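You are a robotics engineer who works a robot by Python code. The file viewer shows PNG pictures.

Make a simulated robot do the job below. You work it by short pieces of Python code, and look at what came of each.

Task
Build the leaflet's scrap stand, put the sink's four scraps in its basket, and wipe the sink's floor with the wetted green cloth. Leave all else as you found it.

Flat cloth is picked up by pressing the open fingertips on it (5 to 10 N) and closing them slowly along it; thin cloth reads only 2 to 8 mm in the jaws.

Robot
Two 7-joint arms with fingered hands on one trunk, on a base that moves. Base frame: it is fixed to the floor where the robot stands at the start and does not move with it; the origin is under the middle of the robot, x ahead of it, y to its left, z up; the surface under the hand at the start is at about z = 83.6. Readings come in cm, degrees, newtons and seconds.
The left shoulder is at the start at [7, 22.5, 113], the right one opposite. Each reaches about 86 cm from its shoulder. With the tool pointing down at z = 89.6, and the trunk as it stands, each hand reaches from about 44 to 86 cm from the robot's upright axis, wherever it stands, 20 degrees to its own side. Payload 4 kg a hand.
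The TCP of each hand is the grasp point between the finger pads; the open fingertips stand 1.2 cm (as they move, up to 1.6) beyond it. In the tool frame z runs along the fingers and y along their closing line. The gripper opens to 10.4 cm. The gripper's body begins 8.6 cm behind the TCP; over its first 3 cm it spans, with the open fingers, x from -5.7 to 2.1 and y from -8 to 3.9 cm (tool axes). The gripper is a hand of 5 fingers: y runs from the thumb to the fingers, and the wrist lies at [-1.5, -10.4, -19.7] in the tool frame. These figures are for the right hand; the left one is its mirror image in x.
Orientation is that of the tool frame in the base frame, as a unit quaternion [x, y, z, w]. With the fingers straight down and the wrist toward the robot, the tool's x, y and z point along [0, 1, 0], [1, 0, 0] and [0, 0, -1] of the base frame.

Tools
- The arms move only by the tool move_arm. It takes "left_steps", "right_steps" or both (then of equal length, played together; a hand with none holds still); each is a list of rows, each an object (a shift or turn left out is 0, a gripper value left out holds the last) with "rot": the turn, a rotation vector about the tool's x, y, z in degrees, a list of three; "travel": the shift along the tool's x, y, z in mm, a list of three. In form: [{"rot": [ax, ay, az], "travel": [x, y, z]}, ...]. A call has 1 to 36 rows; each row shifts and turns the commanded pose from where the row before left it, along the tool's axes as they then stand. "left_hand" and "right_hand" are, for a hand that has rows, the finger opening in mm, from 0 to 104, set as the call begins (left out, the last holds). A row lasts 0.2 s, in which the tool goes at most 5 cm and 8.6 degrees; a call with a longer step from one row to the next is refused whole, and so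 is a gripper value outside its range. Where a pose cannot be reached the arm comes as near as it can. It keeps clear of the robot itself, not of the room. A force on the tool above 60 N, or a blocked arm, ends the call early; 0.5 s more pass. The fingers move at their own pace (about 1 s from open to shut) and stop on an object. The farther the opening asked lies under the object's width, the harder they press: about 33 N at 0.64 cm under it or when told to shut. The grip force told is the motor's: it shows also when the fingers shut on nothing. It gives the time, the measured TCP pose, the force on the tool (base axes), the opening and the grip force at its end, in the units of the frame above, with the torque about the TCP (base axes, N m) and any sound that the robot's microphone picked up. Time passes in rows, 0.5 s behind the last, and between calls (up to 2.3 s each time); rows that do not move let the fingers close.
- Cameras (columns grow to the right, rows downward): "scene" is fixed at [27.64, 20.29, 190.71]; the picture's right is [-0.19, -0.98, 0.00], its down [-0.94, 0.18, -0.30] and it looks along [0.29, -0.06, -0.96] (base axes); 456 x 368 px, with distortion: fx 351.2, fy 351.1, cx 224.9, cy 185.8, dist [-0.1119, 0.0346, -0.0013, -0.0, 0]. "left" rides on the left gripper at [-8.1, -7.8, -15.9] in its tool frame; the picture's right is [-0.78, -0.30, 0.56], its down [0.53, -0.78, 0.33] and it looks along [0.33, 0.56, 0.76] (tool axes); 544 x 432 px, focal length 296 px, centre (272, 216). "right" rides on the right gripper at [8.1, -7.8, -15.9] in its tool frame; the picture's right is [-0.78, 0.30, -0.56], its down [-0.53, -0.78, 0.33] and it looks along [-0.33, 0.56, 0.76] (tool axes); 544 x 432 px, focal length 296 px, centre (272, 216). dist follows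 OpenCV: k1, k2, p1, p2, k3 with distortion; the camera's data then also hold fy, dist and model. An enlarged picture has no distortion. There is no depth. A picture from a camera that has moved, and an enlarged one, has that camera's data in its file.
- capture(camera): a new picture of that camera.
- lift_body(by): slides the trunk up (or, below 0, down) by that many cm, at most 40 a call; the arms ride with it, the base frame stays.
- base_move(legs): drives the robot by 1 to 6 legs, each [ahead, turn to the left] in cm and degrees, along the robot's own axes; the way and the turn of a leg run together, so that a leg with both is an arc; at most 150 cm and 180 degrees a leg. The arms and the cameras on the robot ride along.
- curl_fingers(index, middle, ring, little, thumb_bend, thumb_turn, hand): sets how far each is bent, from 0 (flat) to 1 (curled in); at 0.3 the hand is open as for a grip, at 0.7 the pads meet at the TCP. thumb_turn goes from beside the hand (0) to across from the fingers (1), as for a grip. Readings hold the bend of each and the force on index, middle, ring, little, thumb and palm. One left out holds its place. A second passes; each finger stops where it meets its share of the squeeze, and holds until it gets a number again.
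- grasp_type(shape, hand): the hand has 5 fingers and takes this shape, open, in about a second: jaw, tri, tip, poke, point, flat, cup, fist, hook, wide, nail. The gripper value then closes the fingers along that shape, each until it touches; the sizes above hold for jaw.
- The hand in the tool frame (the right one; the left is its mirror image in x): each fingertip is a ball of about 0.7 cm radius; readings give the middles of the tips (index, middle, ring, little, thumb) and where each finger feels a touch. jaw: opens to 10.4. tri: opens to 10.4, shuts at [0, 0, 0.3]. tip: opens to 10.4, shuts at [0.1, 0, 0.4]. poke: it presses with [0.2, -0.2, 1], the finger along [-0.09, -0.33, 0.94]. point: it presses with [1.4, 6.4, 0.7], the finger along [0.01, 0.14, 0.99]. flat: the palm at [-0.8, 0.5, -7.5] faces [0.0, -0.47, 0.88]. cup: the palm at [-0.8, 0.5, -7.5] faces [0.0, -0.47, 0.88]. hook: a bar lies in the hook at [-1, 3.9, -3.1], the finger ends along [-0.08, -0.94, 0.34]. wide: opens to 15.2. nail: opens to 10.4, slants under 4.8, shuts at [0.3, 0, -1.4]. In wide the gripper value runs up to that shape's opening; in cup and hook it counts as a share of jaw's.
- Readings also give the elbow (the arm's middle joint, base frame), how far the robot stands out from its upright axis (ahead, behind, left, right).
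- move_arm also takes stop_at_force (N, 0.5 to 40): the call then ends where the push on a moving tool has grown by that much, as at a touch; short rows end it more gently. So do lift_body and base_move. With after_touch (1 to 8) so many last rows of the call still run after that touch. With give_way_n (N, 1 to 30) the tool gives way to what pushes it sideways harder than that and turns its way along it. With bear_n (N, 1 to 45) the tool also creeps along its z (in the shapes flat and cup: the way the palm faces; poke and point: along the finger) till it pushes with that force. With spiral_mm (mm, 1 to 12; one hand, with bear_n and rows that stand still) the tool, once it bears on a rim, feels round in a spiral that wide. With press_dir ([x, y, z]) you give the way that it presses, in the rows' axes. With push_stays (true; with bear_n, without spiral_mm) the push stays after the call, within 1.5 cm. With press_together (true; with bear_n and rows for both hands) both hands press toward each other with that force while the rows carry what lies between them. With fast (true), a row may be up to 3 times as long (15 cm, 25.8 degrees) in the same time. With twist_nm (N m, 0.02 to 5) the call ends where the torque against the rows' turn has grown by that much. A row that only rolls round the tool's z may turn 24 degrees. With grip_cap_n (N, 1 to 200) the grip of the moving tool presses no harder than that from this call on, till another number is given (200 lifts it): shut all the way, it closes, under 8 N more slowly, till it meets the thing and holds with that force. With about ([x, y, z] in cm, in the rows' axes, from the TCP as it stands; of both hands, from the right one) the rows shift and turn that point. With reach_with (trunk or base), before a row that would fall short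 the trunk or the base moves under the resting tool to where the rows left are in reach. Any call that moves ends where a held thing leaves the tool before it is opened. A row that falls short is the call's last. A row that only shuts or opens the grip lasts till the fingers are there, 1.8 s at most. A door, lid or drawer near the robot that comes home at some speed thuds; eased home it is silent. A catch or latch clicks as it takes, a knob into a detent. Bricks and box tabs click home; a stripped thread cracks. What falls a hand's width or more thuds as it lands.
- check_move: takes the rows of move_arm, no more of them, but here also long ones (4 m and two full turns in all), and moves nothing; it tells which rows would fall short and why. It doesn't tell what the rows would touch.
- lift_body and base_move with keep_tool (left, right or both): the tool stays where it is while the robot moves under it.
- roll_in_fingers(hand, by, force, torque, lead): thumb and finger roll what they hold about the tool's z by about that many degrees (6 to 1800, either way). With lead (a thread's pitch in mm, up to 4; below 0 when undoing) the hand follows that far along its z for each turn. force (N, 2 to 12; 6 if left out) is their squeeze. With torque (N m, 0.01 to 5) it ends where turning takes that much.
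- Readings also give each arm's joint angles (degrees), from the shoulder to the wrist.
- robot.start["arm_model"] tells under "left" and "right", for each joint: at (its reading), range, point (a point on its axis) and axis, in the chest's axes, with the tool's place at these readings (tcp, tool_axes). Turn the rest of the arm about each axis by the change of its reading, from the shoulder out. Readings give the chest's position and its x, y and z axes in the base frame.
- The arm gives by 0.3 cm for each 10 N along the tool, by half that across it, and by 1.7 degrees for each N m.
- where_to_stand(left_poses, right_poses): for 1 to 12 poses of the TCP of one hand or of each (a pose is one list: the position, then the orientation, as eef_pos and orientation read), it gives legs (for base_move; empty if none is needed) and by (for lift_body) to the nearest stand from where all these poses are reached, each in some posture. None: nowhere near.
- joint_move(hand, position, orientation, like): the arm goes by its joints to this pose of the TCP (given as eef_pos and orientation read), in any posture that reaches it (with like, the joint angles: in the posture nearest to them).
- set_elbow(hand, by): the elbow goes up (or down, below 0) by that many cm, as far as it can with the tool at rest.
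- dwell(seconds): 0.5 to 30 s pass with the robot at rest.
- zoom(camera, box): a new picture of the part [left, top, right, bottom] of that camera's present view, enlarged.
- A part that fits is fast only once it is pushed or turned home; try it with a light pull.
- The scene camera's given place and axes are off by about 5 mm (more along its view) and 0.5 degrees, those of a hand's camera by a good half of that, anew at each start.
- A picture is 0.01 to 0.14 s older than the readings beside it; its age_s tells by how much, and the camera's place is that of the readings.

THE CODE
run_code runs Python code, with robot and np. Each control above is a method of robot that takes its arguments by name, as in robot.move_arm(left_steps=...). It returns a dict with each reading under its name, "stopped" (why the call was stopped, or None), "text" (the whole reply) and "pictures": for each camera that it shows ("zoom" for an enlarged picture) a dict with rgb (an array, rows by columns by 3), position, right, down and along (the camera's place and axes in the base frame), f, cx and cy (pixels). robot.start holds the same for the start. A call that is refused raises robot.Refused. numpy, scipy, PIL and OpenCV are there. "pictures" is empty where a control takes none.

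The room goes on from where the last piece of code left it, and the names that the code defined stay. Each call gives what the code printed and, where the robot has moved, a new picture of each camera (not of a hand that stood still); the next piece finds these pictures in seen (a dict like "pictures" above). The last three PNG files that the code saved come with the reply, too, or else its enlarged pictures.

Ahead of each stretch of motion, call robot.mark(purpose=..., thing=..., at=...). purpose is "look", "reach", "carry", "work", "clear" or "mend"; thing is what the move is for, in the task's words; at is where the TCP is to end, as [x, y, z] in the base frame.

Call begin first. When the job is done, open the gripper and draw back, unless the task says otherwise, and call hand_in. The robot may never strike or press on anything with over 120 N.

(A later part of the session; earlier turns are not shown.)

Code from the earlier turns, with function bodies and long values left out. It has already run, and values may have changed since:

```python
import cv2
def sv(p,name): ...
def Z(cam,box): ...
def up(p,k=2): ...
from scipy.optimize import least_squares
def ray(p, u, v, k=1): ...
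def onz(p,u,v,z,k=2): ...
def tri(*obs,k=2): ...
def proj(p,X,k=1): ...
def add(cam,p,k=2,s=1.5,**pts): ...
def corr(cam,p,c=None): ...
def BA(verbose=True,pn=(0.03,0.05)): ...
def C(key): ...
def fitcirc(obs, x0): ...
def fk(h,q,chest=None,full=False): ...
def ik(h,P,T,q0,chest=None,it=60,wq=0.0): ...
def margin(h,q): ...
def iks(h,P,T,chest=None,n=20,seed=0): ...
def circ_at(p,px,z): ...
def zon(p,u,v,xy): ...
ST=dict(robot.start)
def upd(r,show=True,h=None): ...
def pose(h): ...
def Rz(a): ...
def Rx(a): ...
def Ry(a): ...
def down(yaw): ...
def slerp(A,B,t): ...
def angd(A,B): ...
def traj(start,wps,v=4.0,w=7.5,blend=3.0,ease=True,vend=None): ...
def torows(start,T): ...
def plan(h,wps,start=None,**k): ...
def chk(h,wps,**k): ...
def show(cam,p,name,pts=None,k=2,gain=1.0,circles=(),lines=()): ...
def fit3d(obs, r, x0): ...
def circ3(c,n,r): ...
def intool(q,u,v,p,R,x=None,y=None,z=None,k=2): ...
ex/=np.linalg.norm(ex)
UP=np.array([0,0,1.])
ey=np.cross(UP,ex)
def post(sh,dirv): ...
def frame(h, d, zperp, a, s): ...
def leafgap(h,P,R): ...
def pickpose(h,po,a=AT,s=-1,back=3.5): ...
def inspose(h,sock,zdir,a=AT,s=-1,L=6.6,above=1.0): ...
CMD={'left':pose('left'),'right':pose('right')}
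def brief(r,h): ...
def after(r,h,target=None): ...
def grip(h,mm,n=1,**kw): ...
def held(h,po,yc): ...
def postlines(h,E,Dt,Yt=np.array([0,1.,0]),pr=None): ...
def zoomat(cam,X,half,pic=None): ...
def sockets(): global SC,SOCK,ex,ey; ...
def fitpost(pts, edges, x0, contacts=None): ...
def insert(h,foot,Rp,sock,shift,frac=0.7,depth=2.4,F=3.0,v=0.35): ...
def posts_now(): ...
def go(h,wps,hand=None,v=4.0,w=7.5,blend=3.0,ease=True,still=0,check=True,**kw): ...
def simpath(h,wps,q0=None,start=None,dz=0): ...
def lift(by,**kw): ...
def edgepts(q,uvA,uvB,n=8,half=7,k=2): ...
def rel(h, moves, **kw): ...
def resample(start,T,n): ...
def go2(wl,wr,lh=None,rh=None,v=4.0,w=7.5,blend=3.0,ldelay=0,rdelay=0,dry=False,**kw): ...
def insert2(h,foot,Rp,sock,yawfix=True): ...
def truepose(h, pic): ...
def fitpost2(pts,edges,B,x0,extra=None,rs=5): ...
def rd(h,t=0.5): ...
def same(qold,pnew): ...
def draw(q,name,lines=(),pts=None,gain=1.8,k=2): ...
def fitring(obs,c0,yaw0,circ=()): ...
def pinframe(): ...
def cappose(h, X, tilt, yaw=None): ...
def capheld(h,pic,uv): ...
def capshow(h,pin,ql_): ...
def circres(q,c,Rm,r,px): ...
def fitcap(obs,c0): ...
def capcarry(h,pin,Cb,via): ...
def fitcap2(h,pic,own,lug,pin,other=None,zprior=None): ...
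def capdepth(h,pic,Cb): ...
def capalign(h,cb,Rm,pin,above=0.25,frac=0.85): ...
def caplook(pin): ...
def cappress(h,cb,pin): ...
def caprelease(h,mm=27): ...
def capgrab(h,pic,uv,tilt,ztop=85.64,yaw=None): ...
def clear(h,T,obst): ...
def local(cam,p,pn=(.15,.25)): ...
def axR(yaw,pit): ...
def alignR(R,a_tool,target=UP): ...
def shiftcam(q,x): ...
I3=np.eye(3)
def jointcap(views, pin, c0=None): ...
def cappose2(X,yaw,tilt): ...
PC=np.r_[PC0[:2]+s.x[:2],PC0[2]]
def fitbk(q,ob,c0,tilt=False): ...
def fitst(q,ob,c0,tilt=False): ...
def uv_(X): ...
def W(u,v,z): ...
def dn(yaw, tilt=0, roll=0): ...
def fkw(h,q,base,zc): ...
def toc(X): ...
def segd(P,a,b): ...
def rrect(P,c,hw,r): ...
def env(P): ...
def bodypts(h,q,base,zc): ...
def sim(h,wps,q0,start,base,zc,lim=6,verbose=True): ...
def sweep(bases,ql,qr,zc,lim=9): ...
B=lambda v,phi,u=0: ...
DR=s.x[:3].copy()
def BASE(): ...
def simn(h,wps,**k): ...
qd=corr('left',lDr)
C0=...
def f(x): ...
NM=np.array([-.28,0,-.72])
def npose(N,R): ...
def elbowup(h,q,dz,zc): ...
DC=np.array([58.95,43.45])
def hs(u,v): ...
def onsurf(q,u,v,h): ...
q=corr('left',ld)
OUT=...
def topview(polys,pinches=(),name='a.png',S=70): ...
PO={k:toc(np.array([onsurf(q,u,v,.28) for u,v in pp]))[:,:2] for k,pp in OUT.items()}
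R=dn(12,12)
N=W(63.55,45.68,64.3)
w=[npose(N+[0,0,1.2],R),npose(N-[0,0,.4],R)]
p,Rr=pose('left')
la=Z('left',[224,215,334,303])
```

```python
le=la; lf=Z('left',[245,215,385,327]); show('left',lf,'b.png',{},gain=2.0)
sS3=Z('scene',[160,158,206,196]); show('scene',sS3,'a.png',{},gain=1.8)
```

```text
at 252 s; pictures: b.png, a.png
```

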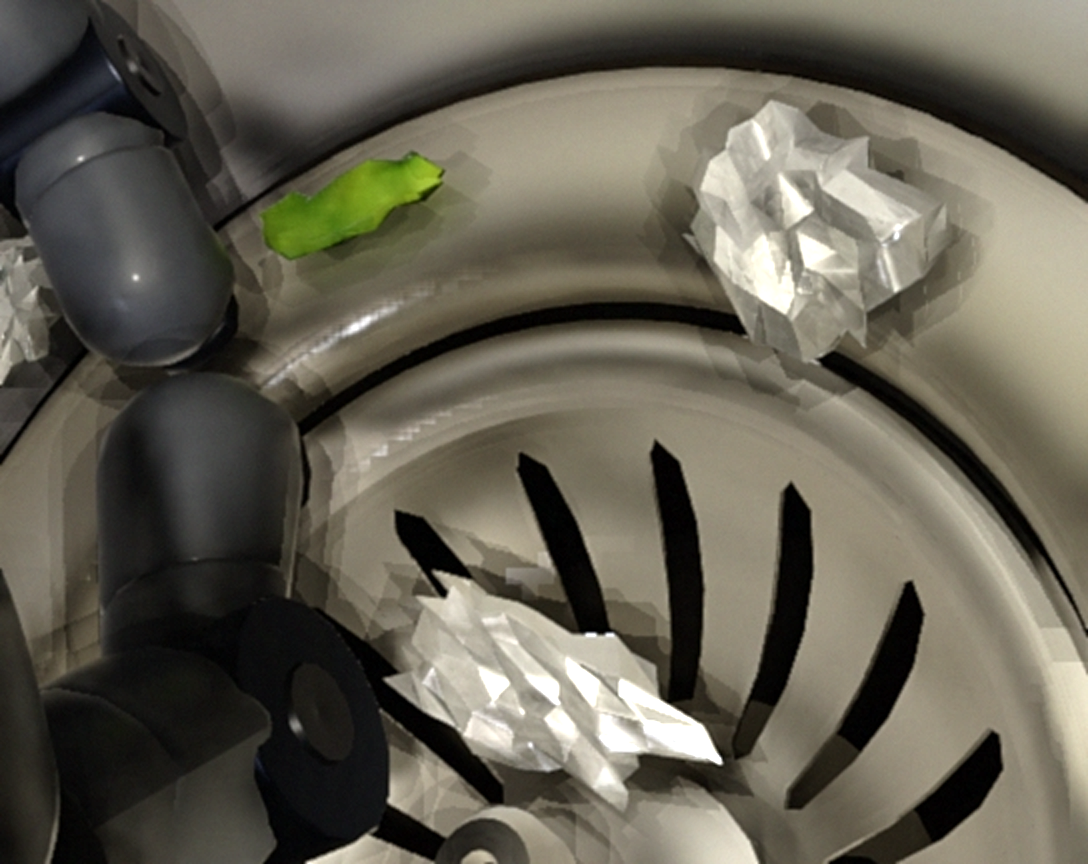

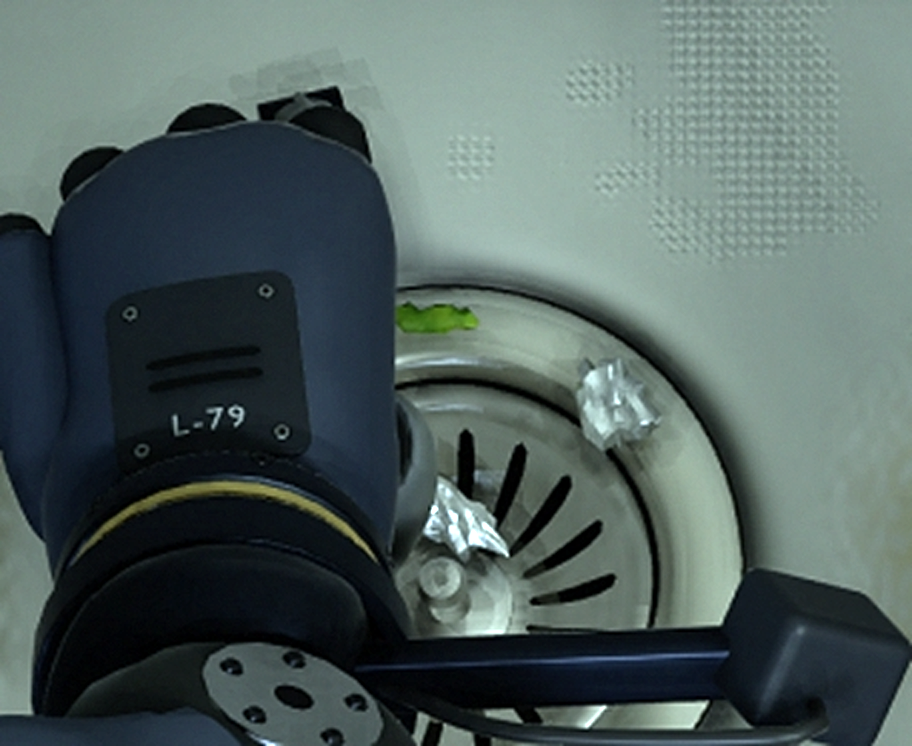

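```python
C0['sli']=[(481,380),(446,388),(417,405),(398,432),(390,465),(392,501),(410,537),(435,566),(470,587),(508,596),(546,592),(577,574),(598,545),(607,508),(599,467),(581,432),(550,404),(516,386)]
C0['dome']=[(580,490),(560,555),(520,570),(450,545),(410,470),(440,405),(490,396),(550,430)]
C0['knob']=[(430,482),(462,448),(492,485),(462,515)]
keys=list(C0)
def f(x):
    D={k:(x[2+2*i],x[3+2*i]) for i,k in enumerate(keys)}; f.D=D; r=[(D['out'][0]-64.55)/.01]
    for k,px in C0.items(): r+=[e/2 for e in circres(qd,np.r_[x[:2],D[k][0]],I3,D[k][1],px)]
    return r
s=least_squares(f,np.r_[DR[:2],64.55,5.8,63.8,4.2,63.6,4.1,63.2,3.3,62.5,1.6,62.6,1.2,64.5,.4]); f(s.x); print(toc(np.r_[s.x[:2],0]),{k:np.round(v,2) for k,v in f.D.items()}); DCW=s.x[:2].copy(); DRD=dict(f.D)
# slot centre lines -> profile
for pts in ([(607,297),(600,318),(583,350),(565,382),(550,404)],[(678,359),(655,378),(620,404),(581,432)],[(347,668),(370,640),(400,607),(435,566)],[(423,721),(437,690),(455,640),(470,587)],[(528,262),(528,290),(524,330),(516,386)]):
    P0=onz(qd,*pts[0],DRD['slo'][0]); a=(P0[:2]-DCW); a/=np.linalg.norm(a); n=np.r_[-a[1],a[0],0]; out=[]
    for u,v in pts:
        o,d=ray(qd,u,v,2); t=((np.r_[DCW,0]-o)@n)/(d@n); X=o+t*d; out.append((round(float((X[:2]-DCW)@a),2),round(float(X[2]),2)))
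    print(out)
qf_=corr('left',lf); q3=corr('scene',sS3)
for n,a,b_ in [('tip',(722,764),(509,555)),('nl',(622,811),(462,557)),('far',(438,571),(438,477)),('r',(610,633),(480,503)),('knob',(478,862),(439,578))]:
    X,e=tri((qf_,*a),(q3,*b_)); print(n,toc(X)[0].round(2),e)
```

```text
[[58.96 43.43  0.  ]] {'out': array([64.55,  5.77]), 'gapo': array([63.73,  4.2 ]), 'gapi': array([63.5,  4.1]), 'slo': array([63.25,  3.3 ]), 'sli': array([62.11,  1.53]), 'dome': array([62.18,  1.22]), 'knob': array([64.22,  0.42])}
[(3.31, 63.25), (3.01, 62.77), (2.48, 62.42), (1.92, 62.14), (1.52, 62.11)]
[(3.31, 63.25), (2.89, 62.82), (2.26, 62.41), (1.53, 62.03)]
[(3.3, 63.25), (2.82, 63.04), (2.25, 62.61), (1.51, 62.2)]
[(3.29, 63.25), (2.92, 62.81), (2.26, 62.36), (1.51, 62.14)]
[(3.31, 63.25), (2.94, 62.81), (2.36, 62.45), (1.53, 62.11)]
tip [59.85 42.34 62.69] [0.12, 0.12]
nl [59.82 43.28 62.42] [0.15, 0.15]
far [61.02 43.62 64.15] [0.04, 0.04]
r [60.85 42.96 62.9 ] [0.09, 0.09]
knob [58.94 43.44 64.25] [0.05, 0.05]
at 252 s; pictures: none, as the robot has not moved
```

```python
X,e=tri((qf_,443,173),(q3,478,321)); print(toc(X),e)
PO['C']=toc(np.array([onsurf(qf_,u,v,.25) for u,v in [(262,215),(300,193),(370,160),(415,153),(443,172),(430,192),(360,232),(292,258),(268,247)]]))[:,:2]
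PO['D']=toc(np.array([onsurf(qf_,u,v,.5) for u,v in [(683,235),(700,175),(775,100),(868,138),(945,205),(935,262),(865,345),(812,361),(750,340)]]))[:,:2]
PO['B']=toc(np.array([onz(qf_,u,v,z) for u,v,z in [(385,680,63.0),(438,571,63.3),(610,633,62.85),(655,668,62.75),(722,764,62.65),(622,811,62.6),(510,768,62.65)]]))[:,:2]
cC=(PO['C'].max(0)+PO['C'].min(0))/2; print(cC, (PO['D'].max(0)+PO['D'].min(0))/2)
topview(PO,[(cC[0]-.25,cC[1],3,1.8)],'b.png')
robot.mark(purpose='mend',thing='scrap',at=list(pose('left')[0]+[0,0,1.2]))
CMD['left']=pose('left'); R=dn(3,12); N=W(cC[0]-.25,cC[1],64.35); p,Rr=pose('left')
w=[(p+[0,0,1.3]-.2*ex,Rr),npose(N+[0,0,1.3],R)]; simn('left',w+[npose(N,R)],lim=4)
r=go('left',w,hand=18,v=.8,w=4,blend=.5)
p,Rr=pose('left'); print('N',toc(p+Rr@NM),ST['left_fingertips'])
la=Z('left',[224,215,354,319]); show('left',la,'a.png',{'N':p+Rr@NM,'C':W(*cC,64.8)},gain=2.0)
```

```text
[[64.08 43.08 64.47]] [0.1, 0.1]
[63.85 43.8 ] [62.13 40.17]
  end [ 46.  53. -98.  76. -10. -39. 118.] lim {} err 0.0 elbow [ 35.  60. 104.] {'rim': (1.2, 'fore')}
t=254.2 left pos=[72.25, 28.59, 64.85] F=[-0.4, -0.6, 0.2] T=[0.02, -0.04, 0.02] w=1.84 gf=0.0 ff=[0.0, 0.0, 0.1, 0.0, 0.1, 0.1] q=[46.7, 54.8, -97.5, 78.3, -8.3, -39.7, 116.1] elbow=[47.83, 50.62, 104.72] chest=[4.46, 20.27, 119.03]
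  err [ 0.15  0.18 -0.1 ] 0.46 rows 6
N [[63.7  44.01 65.55]] [[-0.28, 1.61, -1.43], [0.81, -0.41, -4.69], [2.54, -0.69, -5.45], [3.55, -0.91, -6.21], [-0.26, -1.7, -1.54]]
at 254 s; pictures: scene, left, b.png, a.png
```

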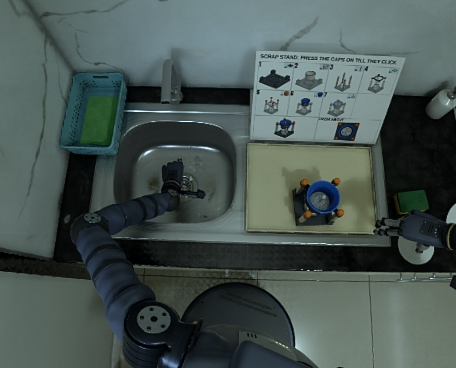

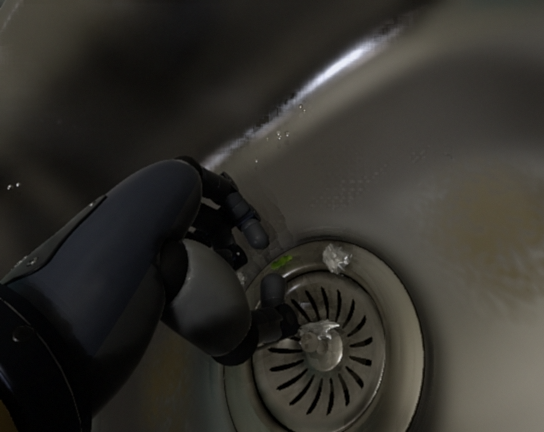

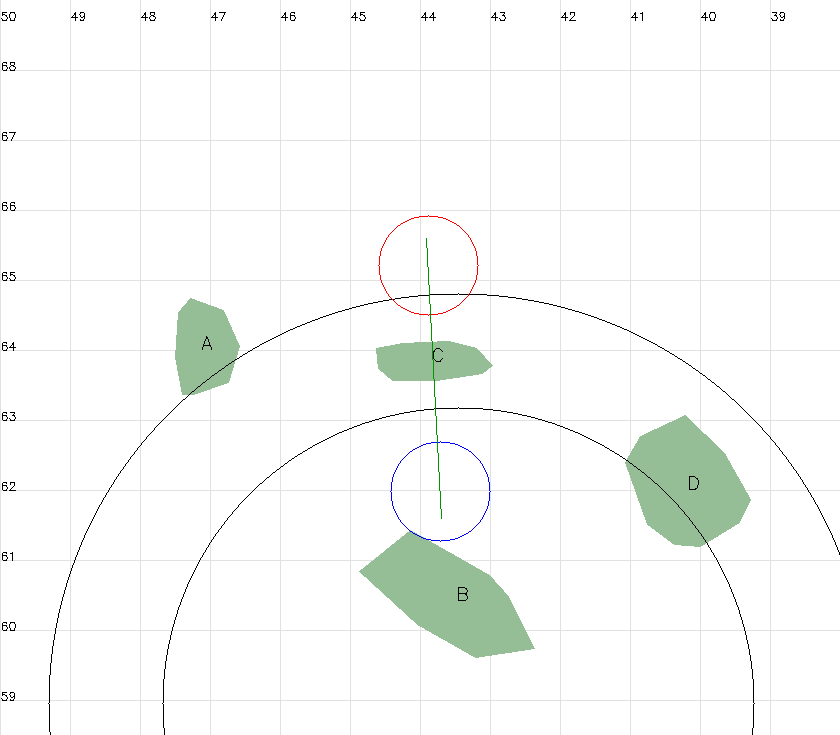

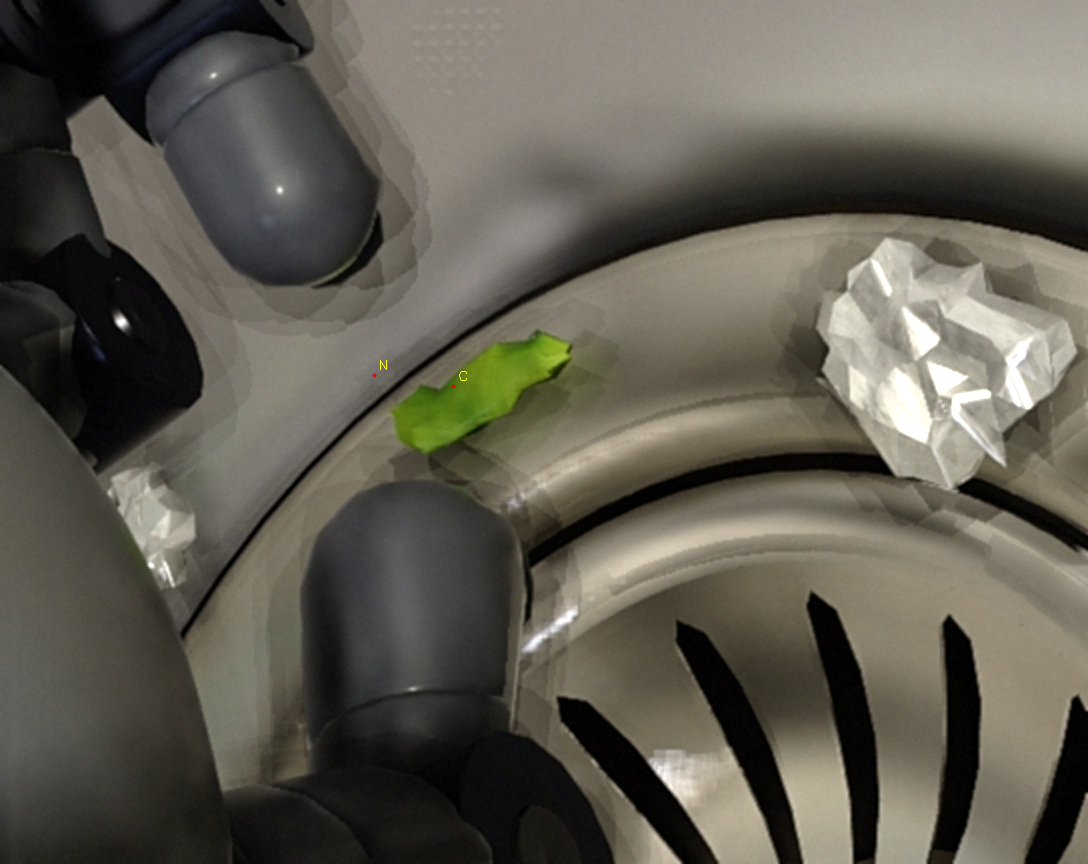

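```python
q=corr('left',la); XC=onz(q,476,393,64.72); print(toc(XC))
N=np.r_[XC[:2],64.35]-.2*ex; CMD['left']=pose('left')
robot.mark(purpose='reach',thing='scrap',at=list(npose(N,R)[0]))
r=go('left',[npose(N+[0,0,.7],R),npose(N-[0,0,.4],R)],v=0.35,blend=.3,stop_at_force=2.0)
p,Rr=pose('left'); print('N',toc(p+Rr@NM),ST['left_fingertips'],ST['left_finger forces'])
la=Z('left',[224,215,334,303]); show('left',la,'a.png',{'N':p+Rr@(NM-[0,0,.25])},gain=2.0)
```

```text
[[63.74 43.65 64.72]]
t=255.9 left pos=[72.05, 28.28, 63.99] F=[-0.8, -0.5, 0.4] T=[0.0, 0.0, -0.01] w=1.83 gf=0.1 ff=[0.0, 0.0, 0.0, 0.0, 0.2, 0.0] q=[45.8, 53.7, -96.9, 76.7, -8.8, -38.8, 116.5] elbow=[47.38, 50.19, 103.96] chest=[4.44, 20.27, 119.02]
  tips [[-0.28, 1.61, -1.43], [0.81, -0.41, -4.69], [2.54, -0.69, -5.45], [3.55, -0.91, -6.21], [-0.12, -1.68, -1.5]] touch [None, None, None, None, [-0.03, -4.12, -1.11]]
  >> stopped in row 6 (left hand): the force on the tool changed by as much as was asked; the commanded pose now lies on the row's line, as far along as the tool got
  err [0.04 0.   0.74] 0.27 rows 7
N [[63.58 43.66 64.7 ]] [[-0.28, 1.61, -1.43], [0.81, -0.41, -4.69], [2.54, -0.69, -5.45], [3.55, -0.91, -6.21], [-0.12, -1.68, -1.5]] [0.0, 0.0, 0.0, 0.0, 0.2, 0.0]
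at 256 s; pictures: scene, left, a.png
```

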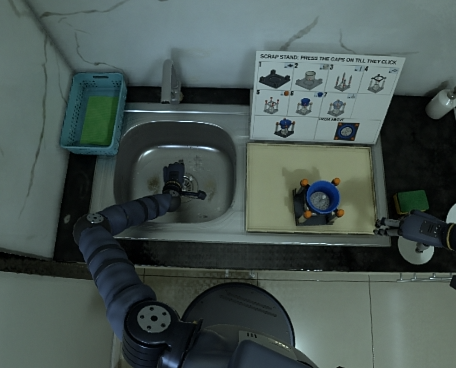

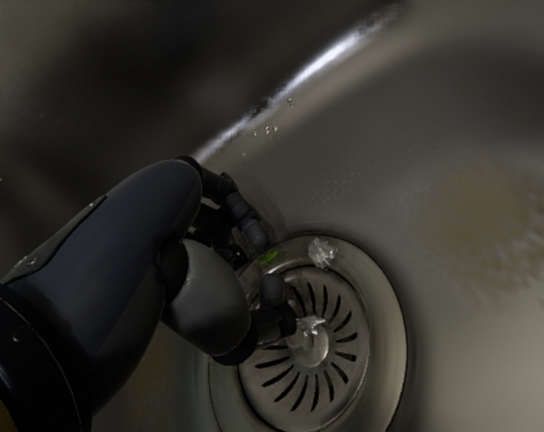

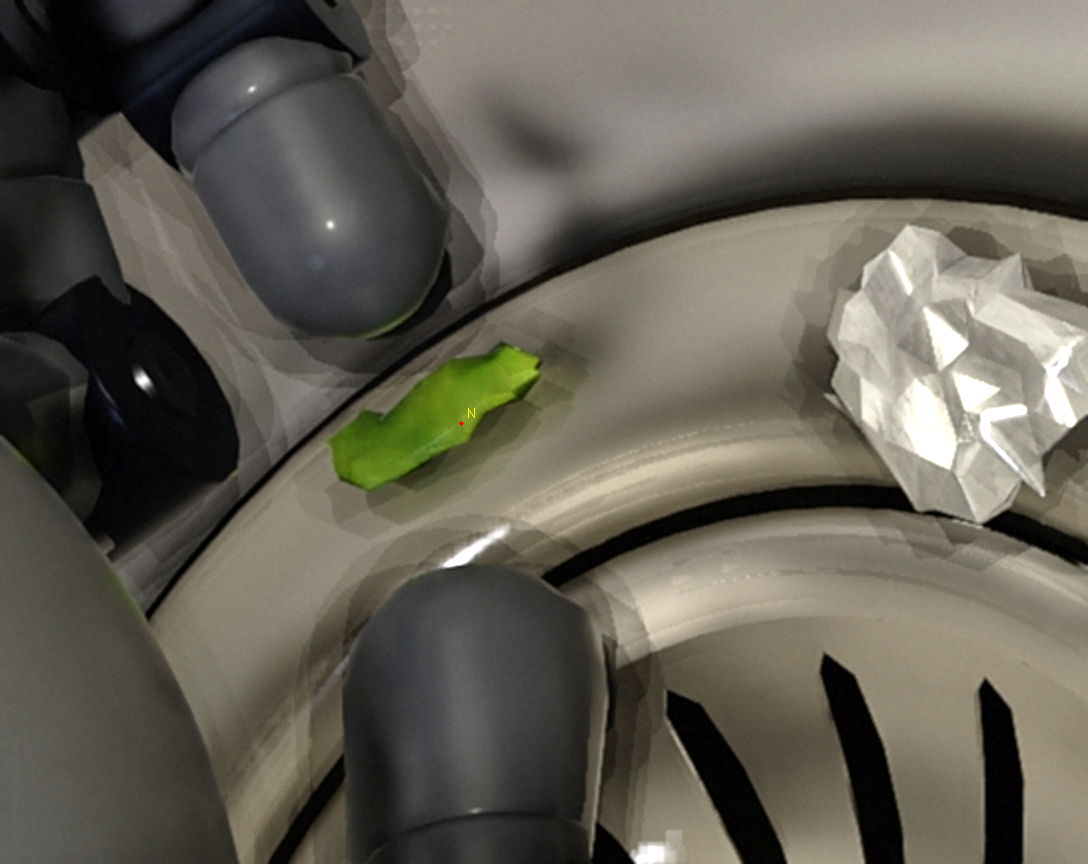

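```python
q=corr('left',la); XC=onz(q,436,417,64.72); print(toc(XC))
R=dn(3,9); N=np.r_[XC[:2],64.6]-.12*ex; CMD['left']=pose('left')
r=go('left',[npose(N,R)],hand=14,v=.25,w=2,ease=False,still=3,bear_n=2.5)
p,Rr=pose('left'); print('N',toc(p+Rr@NM),ST['left_fingertips'],ST['left_finger forces'])
la=Z('left',[224,215,334,303]); show('left',la,'a.png',{'N':p+Rr@(NM-[0,0,.25])},gain=2.0)
```

```text
[[63.85 43.99 64.72]]
t=257.4 left pos=[72.22, 28.75, 63.67] F=[-0.62, 0.41, 1.57] T=[-0.05, -0.04, -0.02] w=1.43 gf=0.0 ff=[2.4, 0.0, 0.0, 0.0, 0.1, 0.0] q=[47.2, 53.5, -97.9, 75.2, -3.9, -36.3, 113.1] elbow=[47.8, 50.25, 104.12] chest=[4.41, 20.27, 119.03]
  tips [[-0.31, 1.47, -1.47], [0.76, -0.48, -4.79], [2.54, -0.69, -5.45], [3.55, -0.91, -6.21], [-0.31, -1.48, -1.49]] touch [[-0.63, 0.97, -0.8], None, None, None, None]
  err [-0.02  0.18 -0.22] 0.38 rows 5
N [[63.67 44.16 64.38]] [[-0.31, 1.47, -1.47], [0.76, -0.48, -4.79], [2.54, -0.69, -5.45], [3.55, -0.91, -6.21], [-0.31, -1.48, -1.49]] [2.4, 0.0, 0.0, 0.0, 0.1, 0.0]
at 257 s; pictures: scene, left, a.png
```

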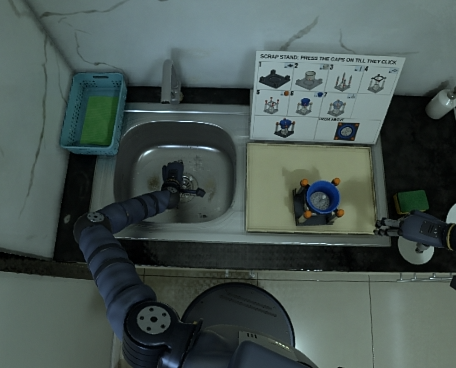

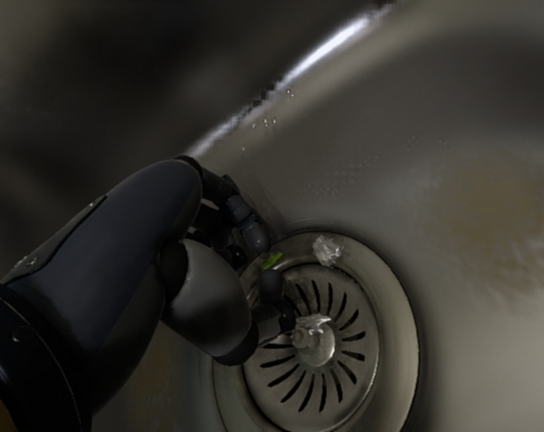

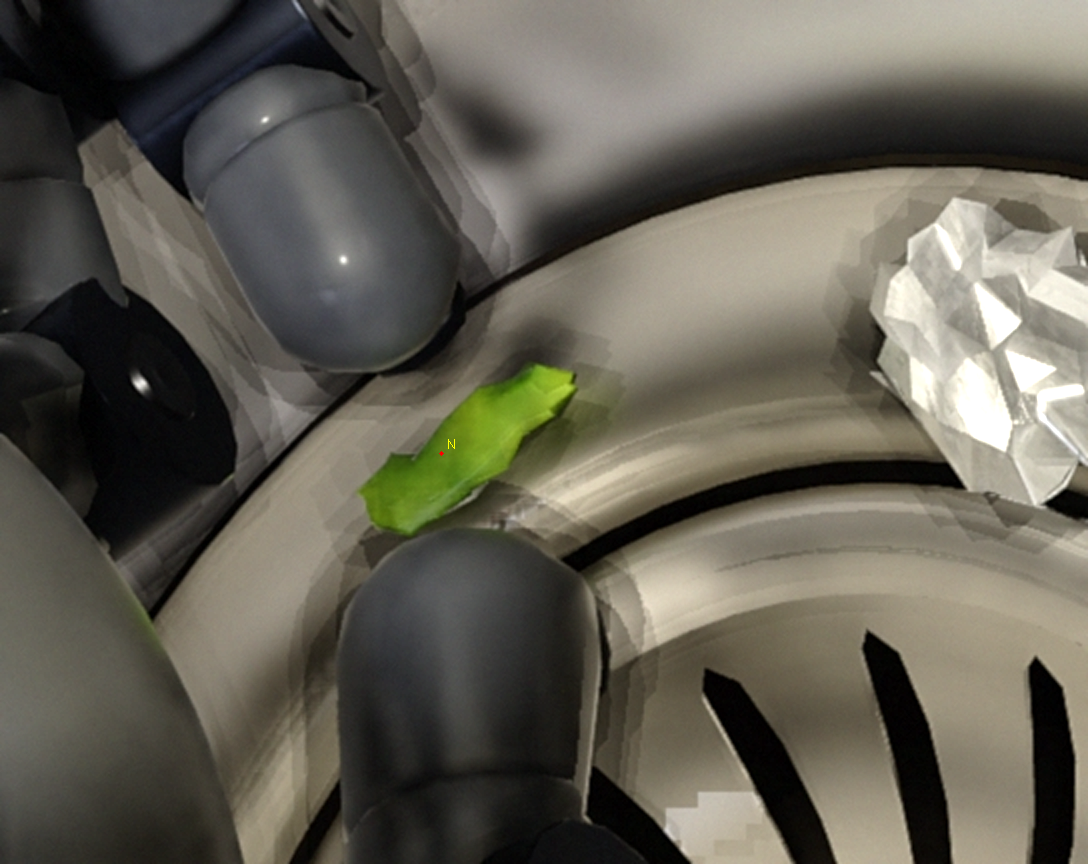

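```python
r=grip('left',0,n=6,grip_cap_n=6,bear_n=3)
print(ST['left_fingertips'],ST['left_finger forces'])
la=Z('left',[224,215,334,303]); show('left',la,'a.png',{},gain=2.0)
```

```text
t=259.1 left pos=[72.21, 28.71, 63.72] F=[0.11, 0.16, 3.26] T=[-0.05, 0.0, 0.0] w=0.28 gf=4.3 ff=[5.8, 0.0, 0.0, 0.0, 4.2, 0.1] q=[47.2, 53.6, -97.9, 75.3, -3.8, -36.3, 113.0] elbow=[47.92, 49.94, 104.28] chest=[4.4, 20.26, 119.03]
  tips [[-0.36, 0.52, -1.41], [0.82, -0.4, -5.41], [2.42, -0.68, -6.1], [3.57, -0.68, -6.8], [-0.29, -1.15, -1.43]] touch [[-0.25, 0.26, -0.95], None, None, None, [-0.22, -0.62, -1.08]]
[[-0.36, 0.52, -1.41], [0.82, -0.4, -5.41], [2.42, -0.68, -6.1], [3.57, -0.68, -6.8], [-0.29, -1.15, -1.43]] [5.8, 0.0, 0.0, 0.0, 4.2, 0.1]
at 259 s; pictures: scene, left, a.png
```

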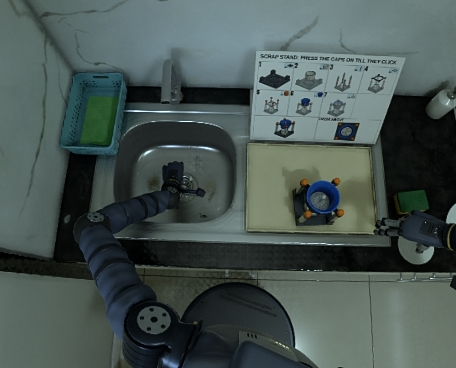

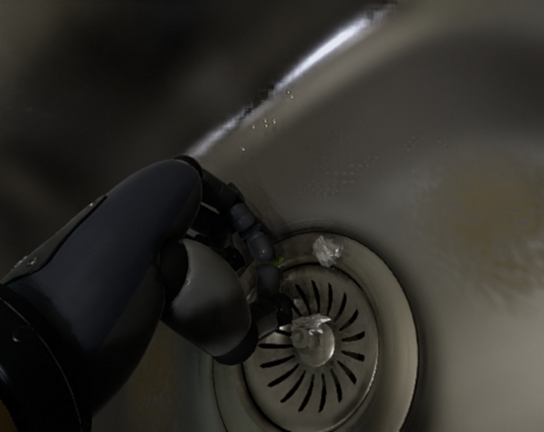

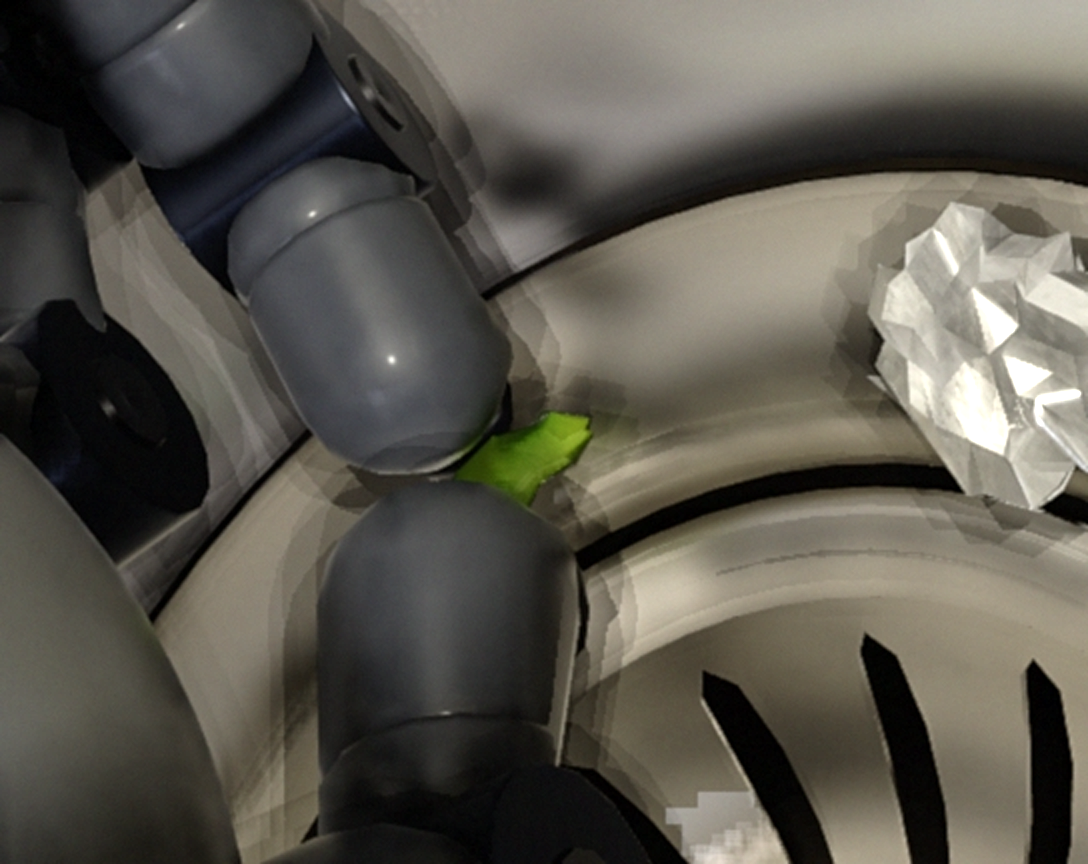

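```python
def dropwps(yaw=-30,side=1):
    R=dn(yaw); N=np.r_[PC[:2],97.8]+side*2.0*R[:,0]; p,R0=pose('left'); c=toc(p)[0]
    return [(p+[0,0,8],R0),(W(c[0]-2,c[1]-3,88),slerp(R0,R,.35)),(W(55,20,102),slerp(R0,R,.8)),npose(N+[0,0,3.5]+1.5*ey,R),npose(N,R)]
w=dropwps(); simn('left',w,lim=5)
robot.mark(purpose='carry',thing='scrap',at=list(w[-1][0]))
CMD['left']=pose('left'); r=rel('left',[[0,0,.5],[0,0,.8],[0,0,.8]])
la=Z('left',[224,215,334,303]); show('left',la,'a.png',{},gain=2.0)
if not r['stopped'] and min(ST['left_finger forces'][0],ST['left_finger forces'][4])>1:
    r=go('left',dropwps(),v=4.0,blend=5)
    la=Z('left',[204,185,404,345]); show('left',la,'b.png',{},gain=1.8,lines=[circ3(np.r_[PC[:2],97.0],UP,4.7)])
```

```text
end [ 89.  18. -93. 104.  52. -78.  78.] lim {} err 0.01 elbow [ 46.  39. 118.] {'rim': (2.8, 'fore'), 'stand': (2.4, 'pipI')}
t=260.3 left pos=[72.27, 28.68, 65.59] F=[0.1, -0.1, 0.8] T=[0.0, -0.03, 0.03] w=0.0 gf=6.3 ff=[5.2, 0.1, 0.0, 0.0, 5.8, 0.0] q=[48.9, 56.1, -97.8, 79.5, -1.3, -37.9, 110.2] elbow=[48.08, 51.37, 105.71] chest=[4.46, 20.27, 119.03]
  tips [[-0.41, 0.47, -1.26], [0.8, -0.28, -5.77], [2.55, -0.35, -6.57], [3.66, -0.49, -6.96], [-0.37, -1.02, -1.63]] touch [[-0.08, -0.01, -0.78], None, None, None, [-0.18, -0.49, -0.96]]
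t=264.5 left pos=[48.49, -9.63, 96.99] F=[-0.4, 0.7, 0.5] T=[0.0, 0.01, 0.0] w=0.0 gf=6.1 ff=[5.5, 0.0, 0.0, 0.0, 5.3, 0.0] q=[88.7, 18.4, -92.4, 103.8, 52.4, -77.8, 77.6] elbow=[53.41, 27.56, 118.08] chest=[4.36, 20.3, 118.81]
  tips [[-0.41, 0.47, -1.26], [0.8, -0.28, -5.77], [2.48, -0.35, -6.64], [3.74, -0.46, -7.15], [-0.3, -1.01, -1.49]] touch [[-0.21, -0.07, -0.66], None, None, None, [-0.13, -0.55, -1.15]]
  err [ 0.28  0.05 -0.09] 0.36 rows 19
at 264 s; pictures: scene, left, a.png, b.png
```

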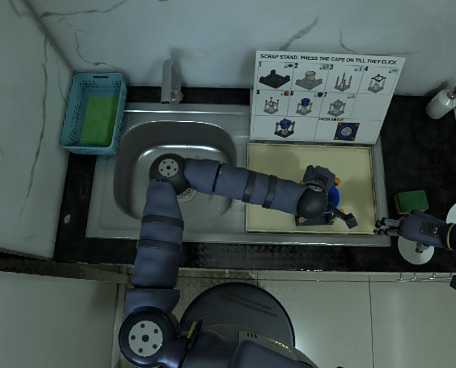

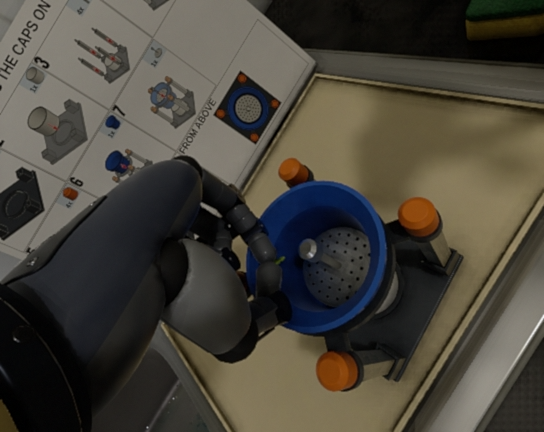

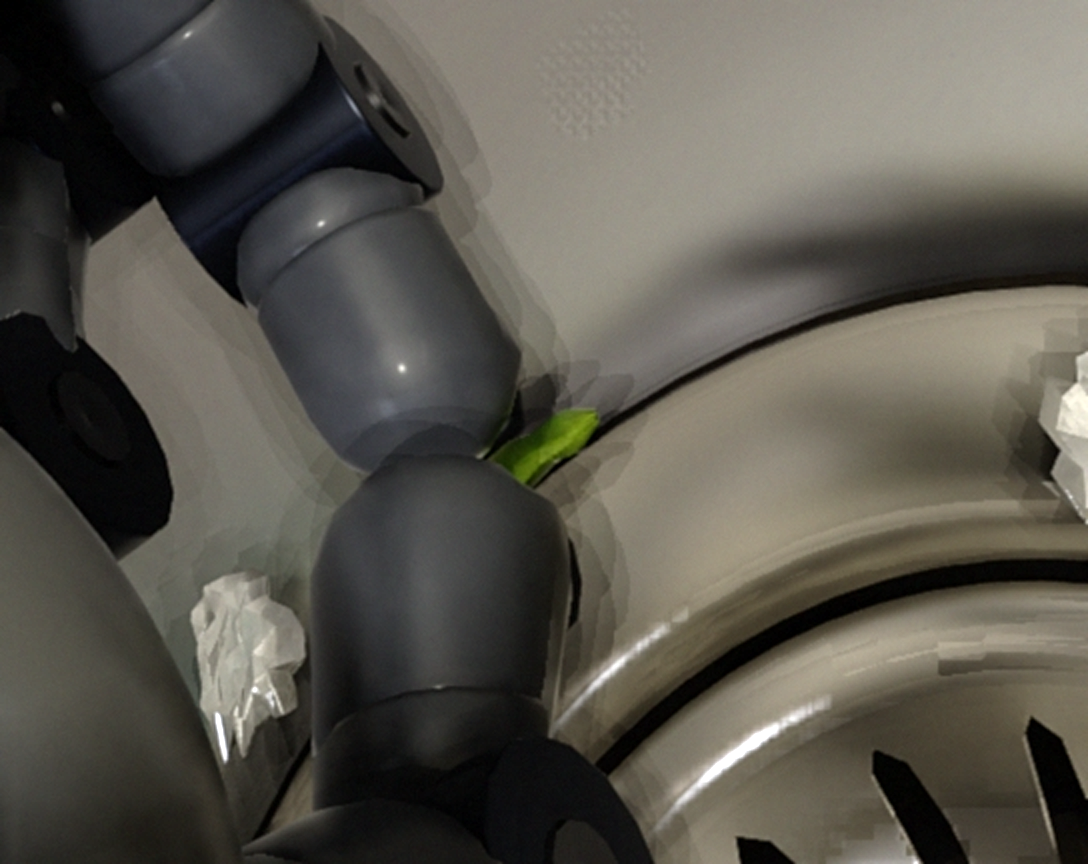

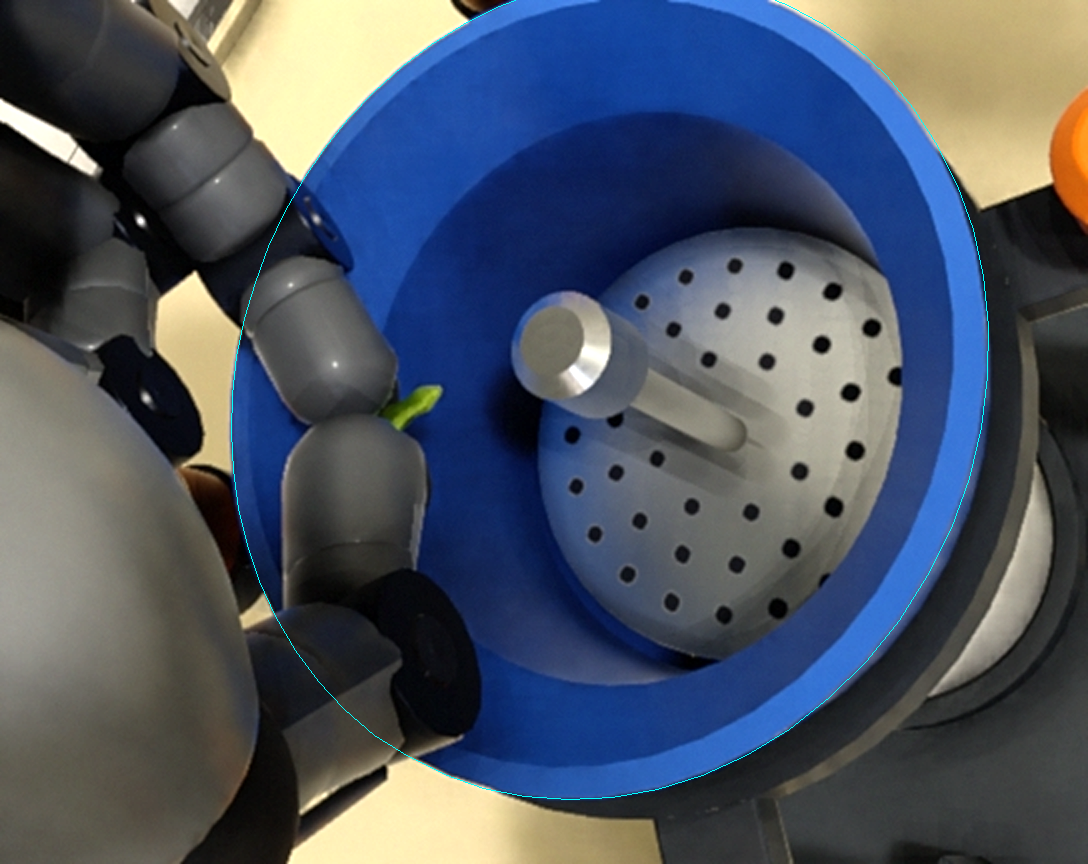

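```python
r=grip('left',24,n=1)
la=Z('left',[204,185,404,345]); show('left',la,'b.png',{},gain=1.8)
```

```text
t=266.0 left pos=[48.53, -9.6, 97.01] F=[-0.05, -0.07, -0.02] T=[0.0, 0.02, 0.03] w=2.49 gf=0.0 ff=[0.0, 0.0, 0.1, 0.0, 0.0, 0.0] q=[88.7, 18.5, -92.3, 103.8, 52.3, -77.8, 77.5] elbow=[53.41, 27.56, 118.08] chest=[4.35, 20.31, 118.81]
at 266 s; pictures: scene, left, b.png
```

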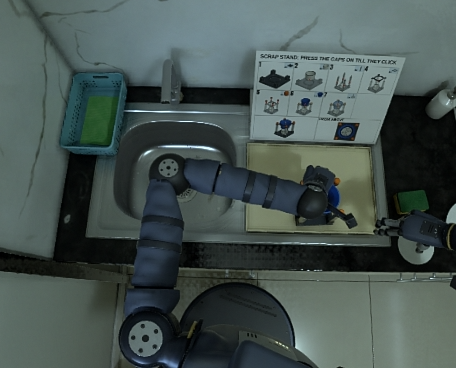

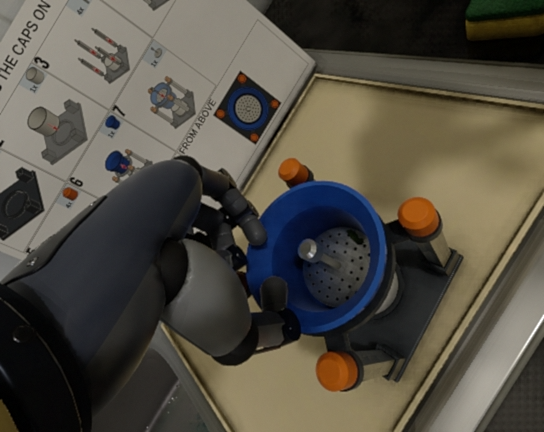

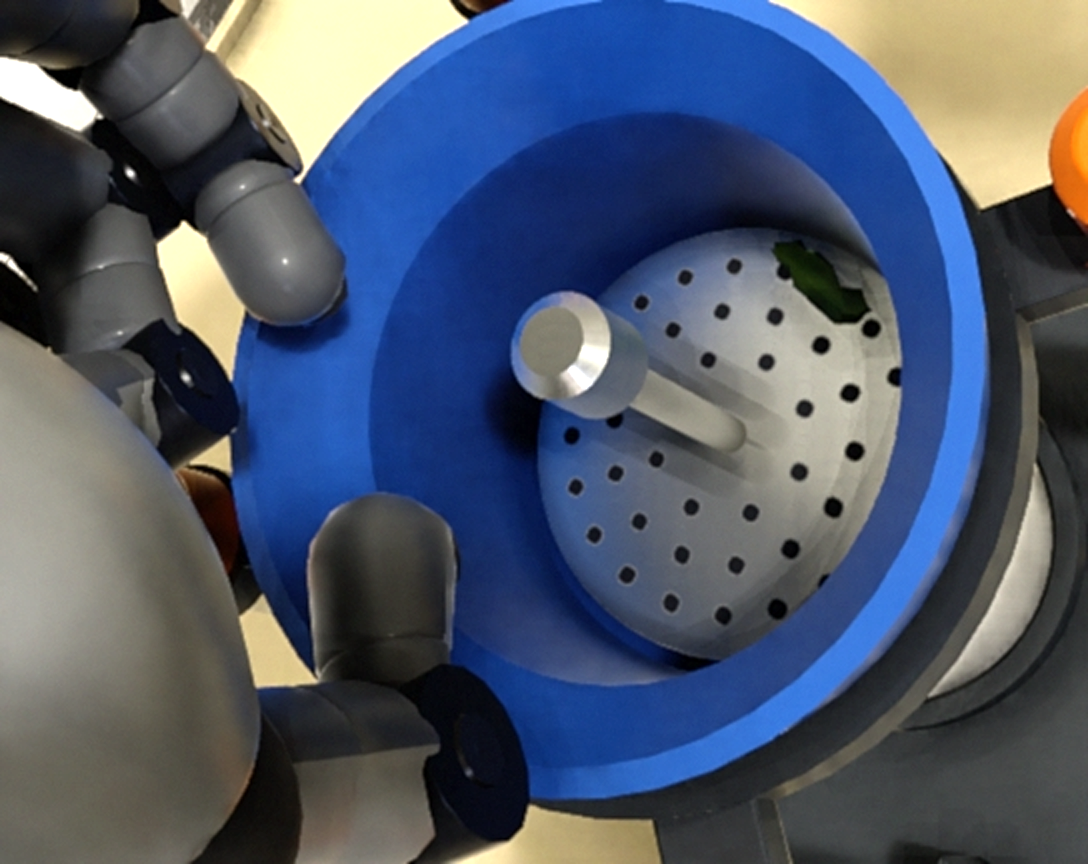

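```python
def backwps(N,R,hover=1.8):
    p,R0=pose('left'); c=toc(N)[0]
    return [(p+[0,0,4]+1.5*ey,R0),(W(55,21,102),slerp(R0,R,.25)),(W(c[0]-1.5,c[1]-2,87),slerp(R0,R,.75)),npose(N+[0,0,8],R),npose(N+[0,0,hover],R)]
R=dn(-43,4); N=W(62.25,40.2,64.5); CMD['left']=pose('left')
w=backwps(N,R,2.2); simn('left',w+[npose(N,R)],lim=5)
robot.mark(purpose='reach',thing='scrap',at=list(npose(N,R)[0]))
r=go('left',w,hand=28,v=4.2,blend=5)
p,Rr=pose('left'); print('N',toc(p+Rr@NM),ST['left_fingertips'])
lg=Z('left',[224,200,404,344]); show('left',lg,'a.png',{'N':p+Rr@NM,'D':W(62.25,40.2,65.0)},gain=2.0,lines=[circ3(np.r_[DCW,64.55],UP,5.77)])
```

```text
end [ 42.  54. -83.  65. 115. -11. -46.] lim {} err 0.01 elbow [ 34.  60. 103.] {'stand': (3.5, 'pipI'), 'rim': (4.6, 'fore')}
t=270.6 left pos=[69.99, 24.75, 66.28] F=[-0.6, 0.1, -0.7] T=[0.01, -0.02, 0.02] w=2.82 gf=0.1 ff=[0.0, 0.0, 0.1, 0.0, 0.0, 0.0] q=[46.5, 56.5, -88.0, 69.8, 110.1, -10.4, -38.3] elbow=[47.69, 51.73, 105.59] chest=[4.22, 20.27, 119.13]
  err [-0.04 -0.33  0.3 ] 0.41 rows 18
N [[62.28 39.88 67.  ]] [[-0.29, 2.14, -1.41], [0.94, -0.38, -4.77], [2.48, -0.71, -5.6], [3.73, -0.8, -6.19], [-0.25, -2.21, -1.53]]
at 271 s; pictures: scene, left, a.png
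```

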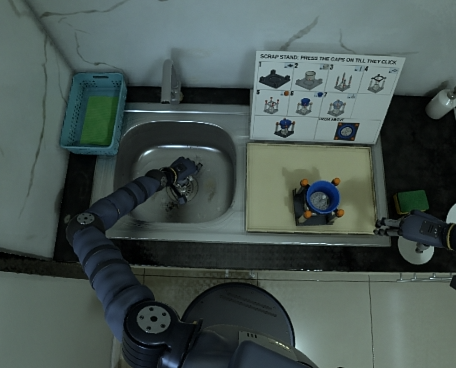

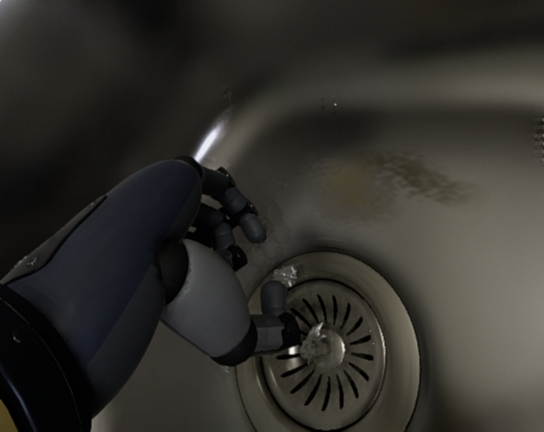

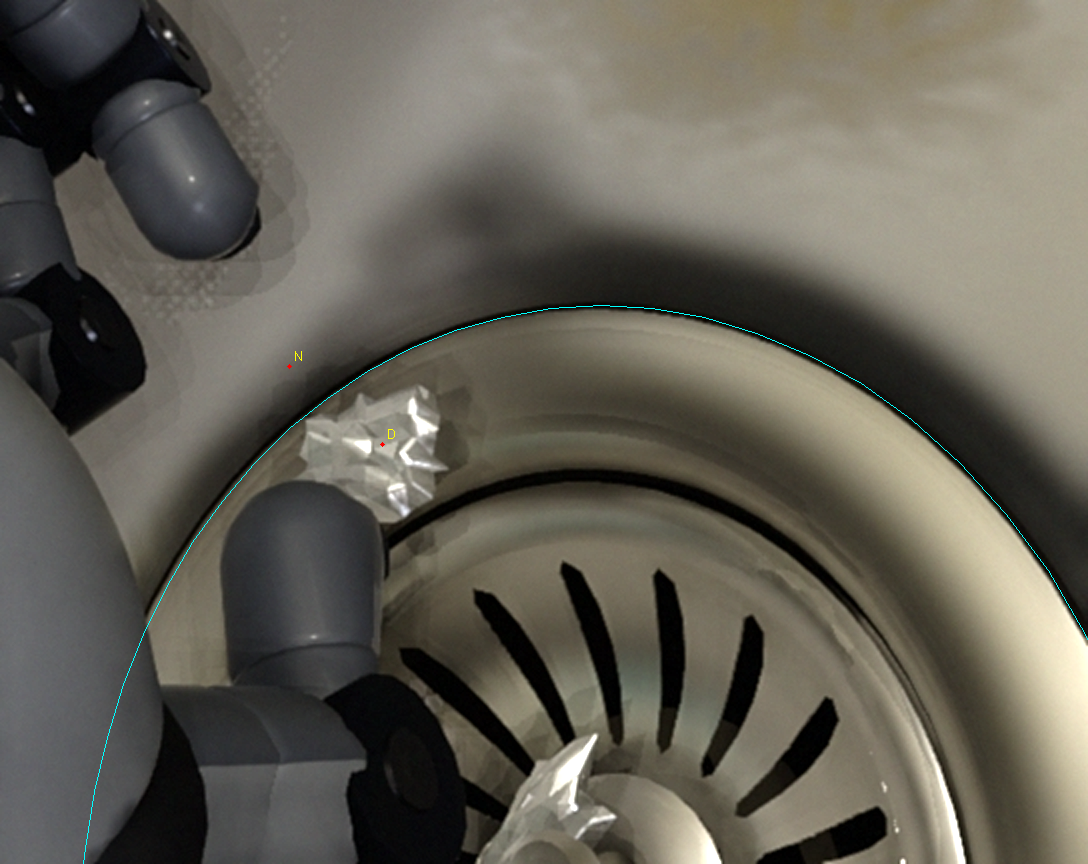

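```python
q=corr('left',lg); XD=onz(q,374,452,65.0); print(toc(XD))
N=np.r_[XD[:2],64.5]; CMD['left']=pose('left')
r=go('left',[npose(N+[0,0,1.4],R),npose(N-[0,0,.4],R)],v=0.45,blend=.4,stop_at_force=2.0)
p,Rr=pose('left'); print('N',toc(p+Rr@NM),ST['left_fingertips'],ST['left_finger forces'])
la=Z('left',[224,215,334,303]); show('left',la,'a.png',{'N':p+Rr@(NM-[0,0,.4])},gain=2.0)
```

```text
[[62.3  40.32 65.  ]]
t=272.8 left pos=[70.12, 25.25, 63.79] F=[0.3, 0.2, 1.1] T=[-0.03, -0.05, 0.0] w=2.84 gf=0.1 ff=[0.9, 0.0, 0.0, 0.0, 0.0, 0.0] q=[40.2, 53.4, -80.2, 64.4, 113.6, -12.4, -46.9] elbow=[46.65, 50.87, 102.94] chest=[4.19, 20.27, 119.12]
  tips [[-0.29, 2.14, -1.41], [0.94, -0.38, -4.77], [2.48, -0.71, -5.6], [3.73, -0.8, -6.19], [-0.25, -2.21, -1.53]] touch [[-0.64, 1.63, -0.8], None, None, None, None]
  >> stopped in row 9 (left hand): the force on the tool changed by as much as was asked; the commanded pose now lies on the row's line, as far along as the tool got
  err [0.01 0.07 0.41] 0.31 rows 9
N [[62.3  40.39 64.51]] [[-0.29, 2.14, -1.41], [0.94, -0.38, -4.77], [2.48, -0.71, -5.6], [3.73, -0.8, -6.19], [-0.25, -2.21, -1.53]] [0.9, 0.0, 0.0, 0.0, 0.0, 0.0]
at 273 s; pictures: scene, left, a.png
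```

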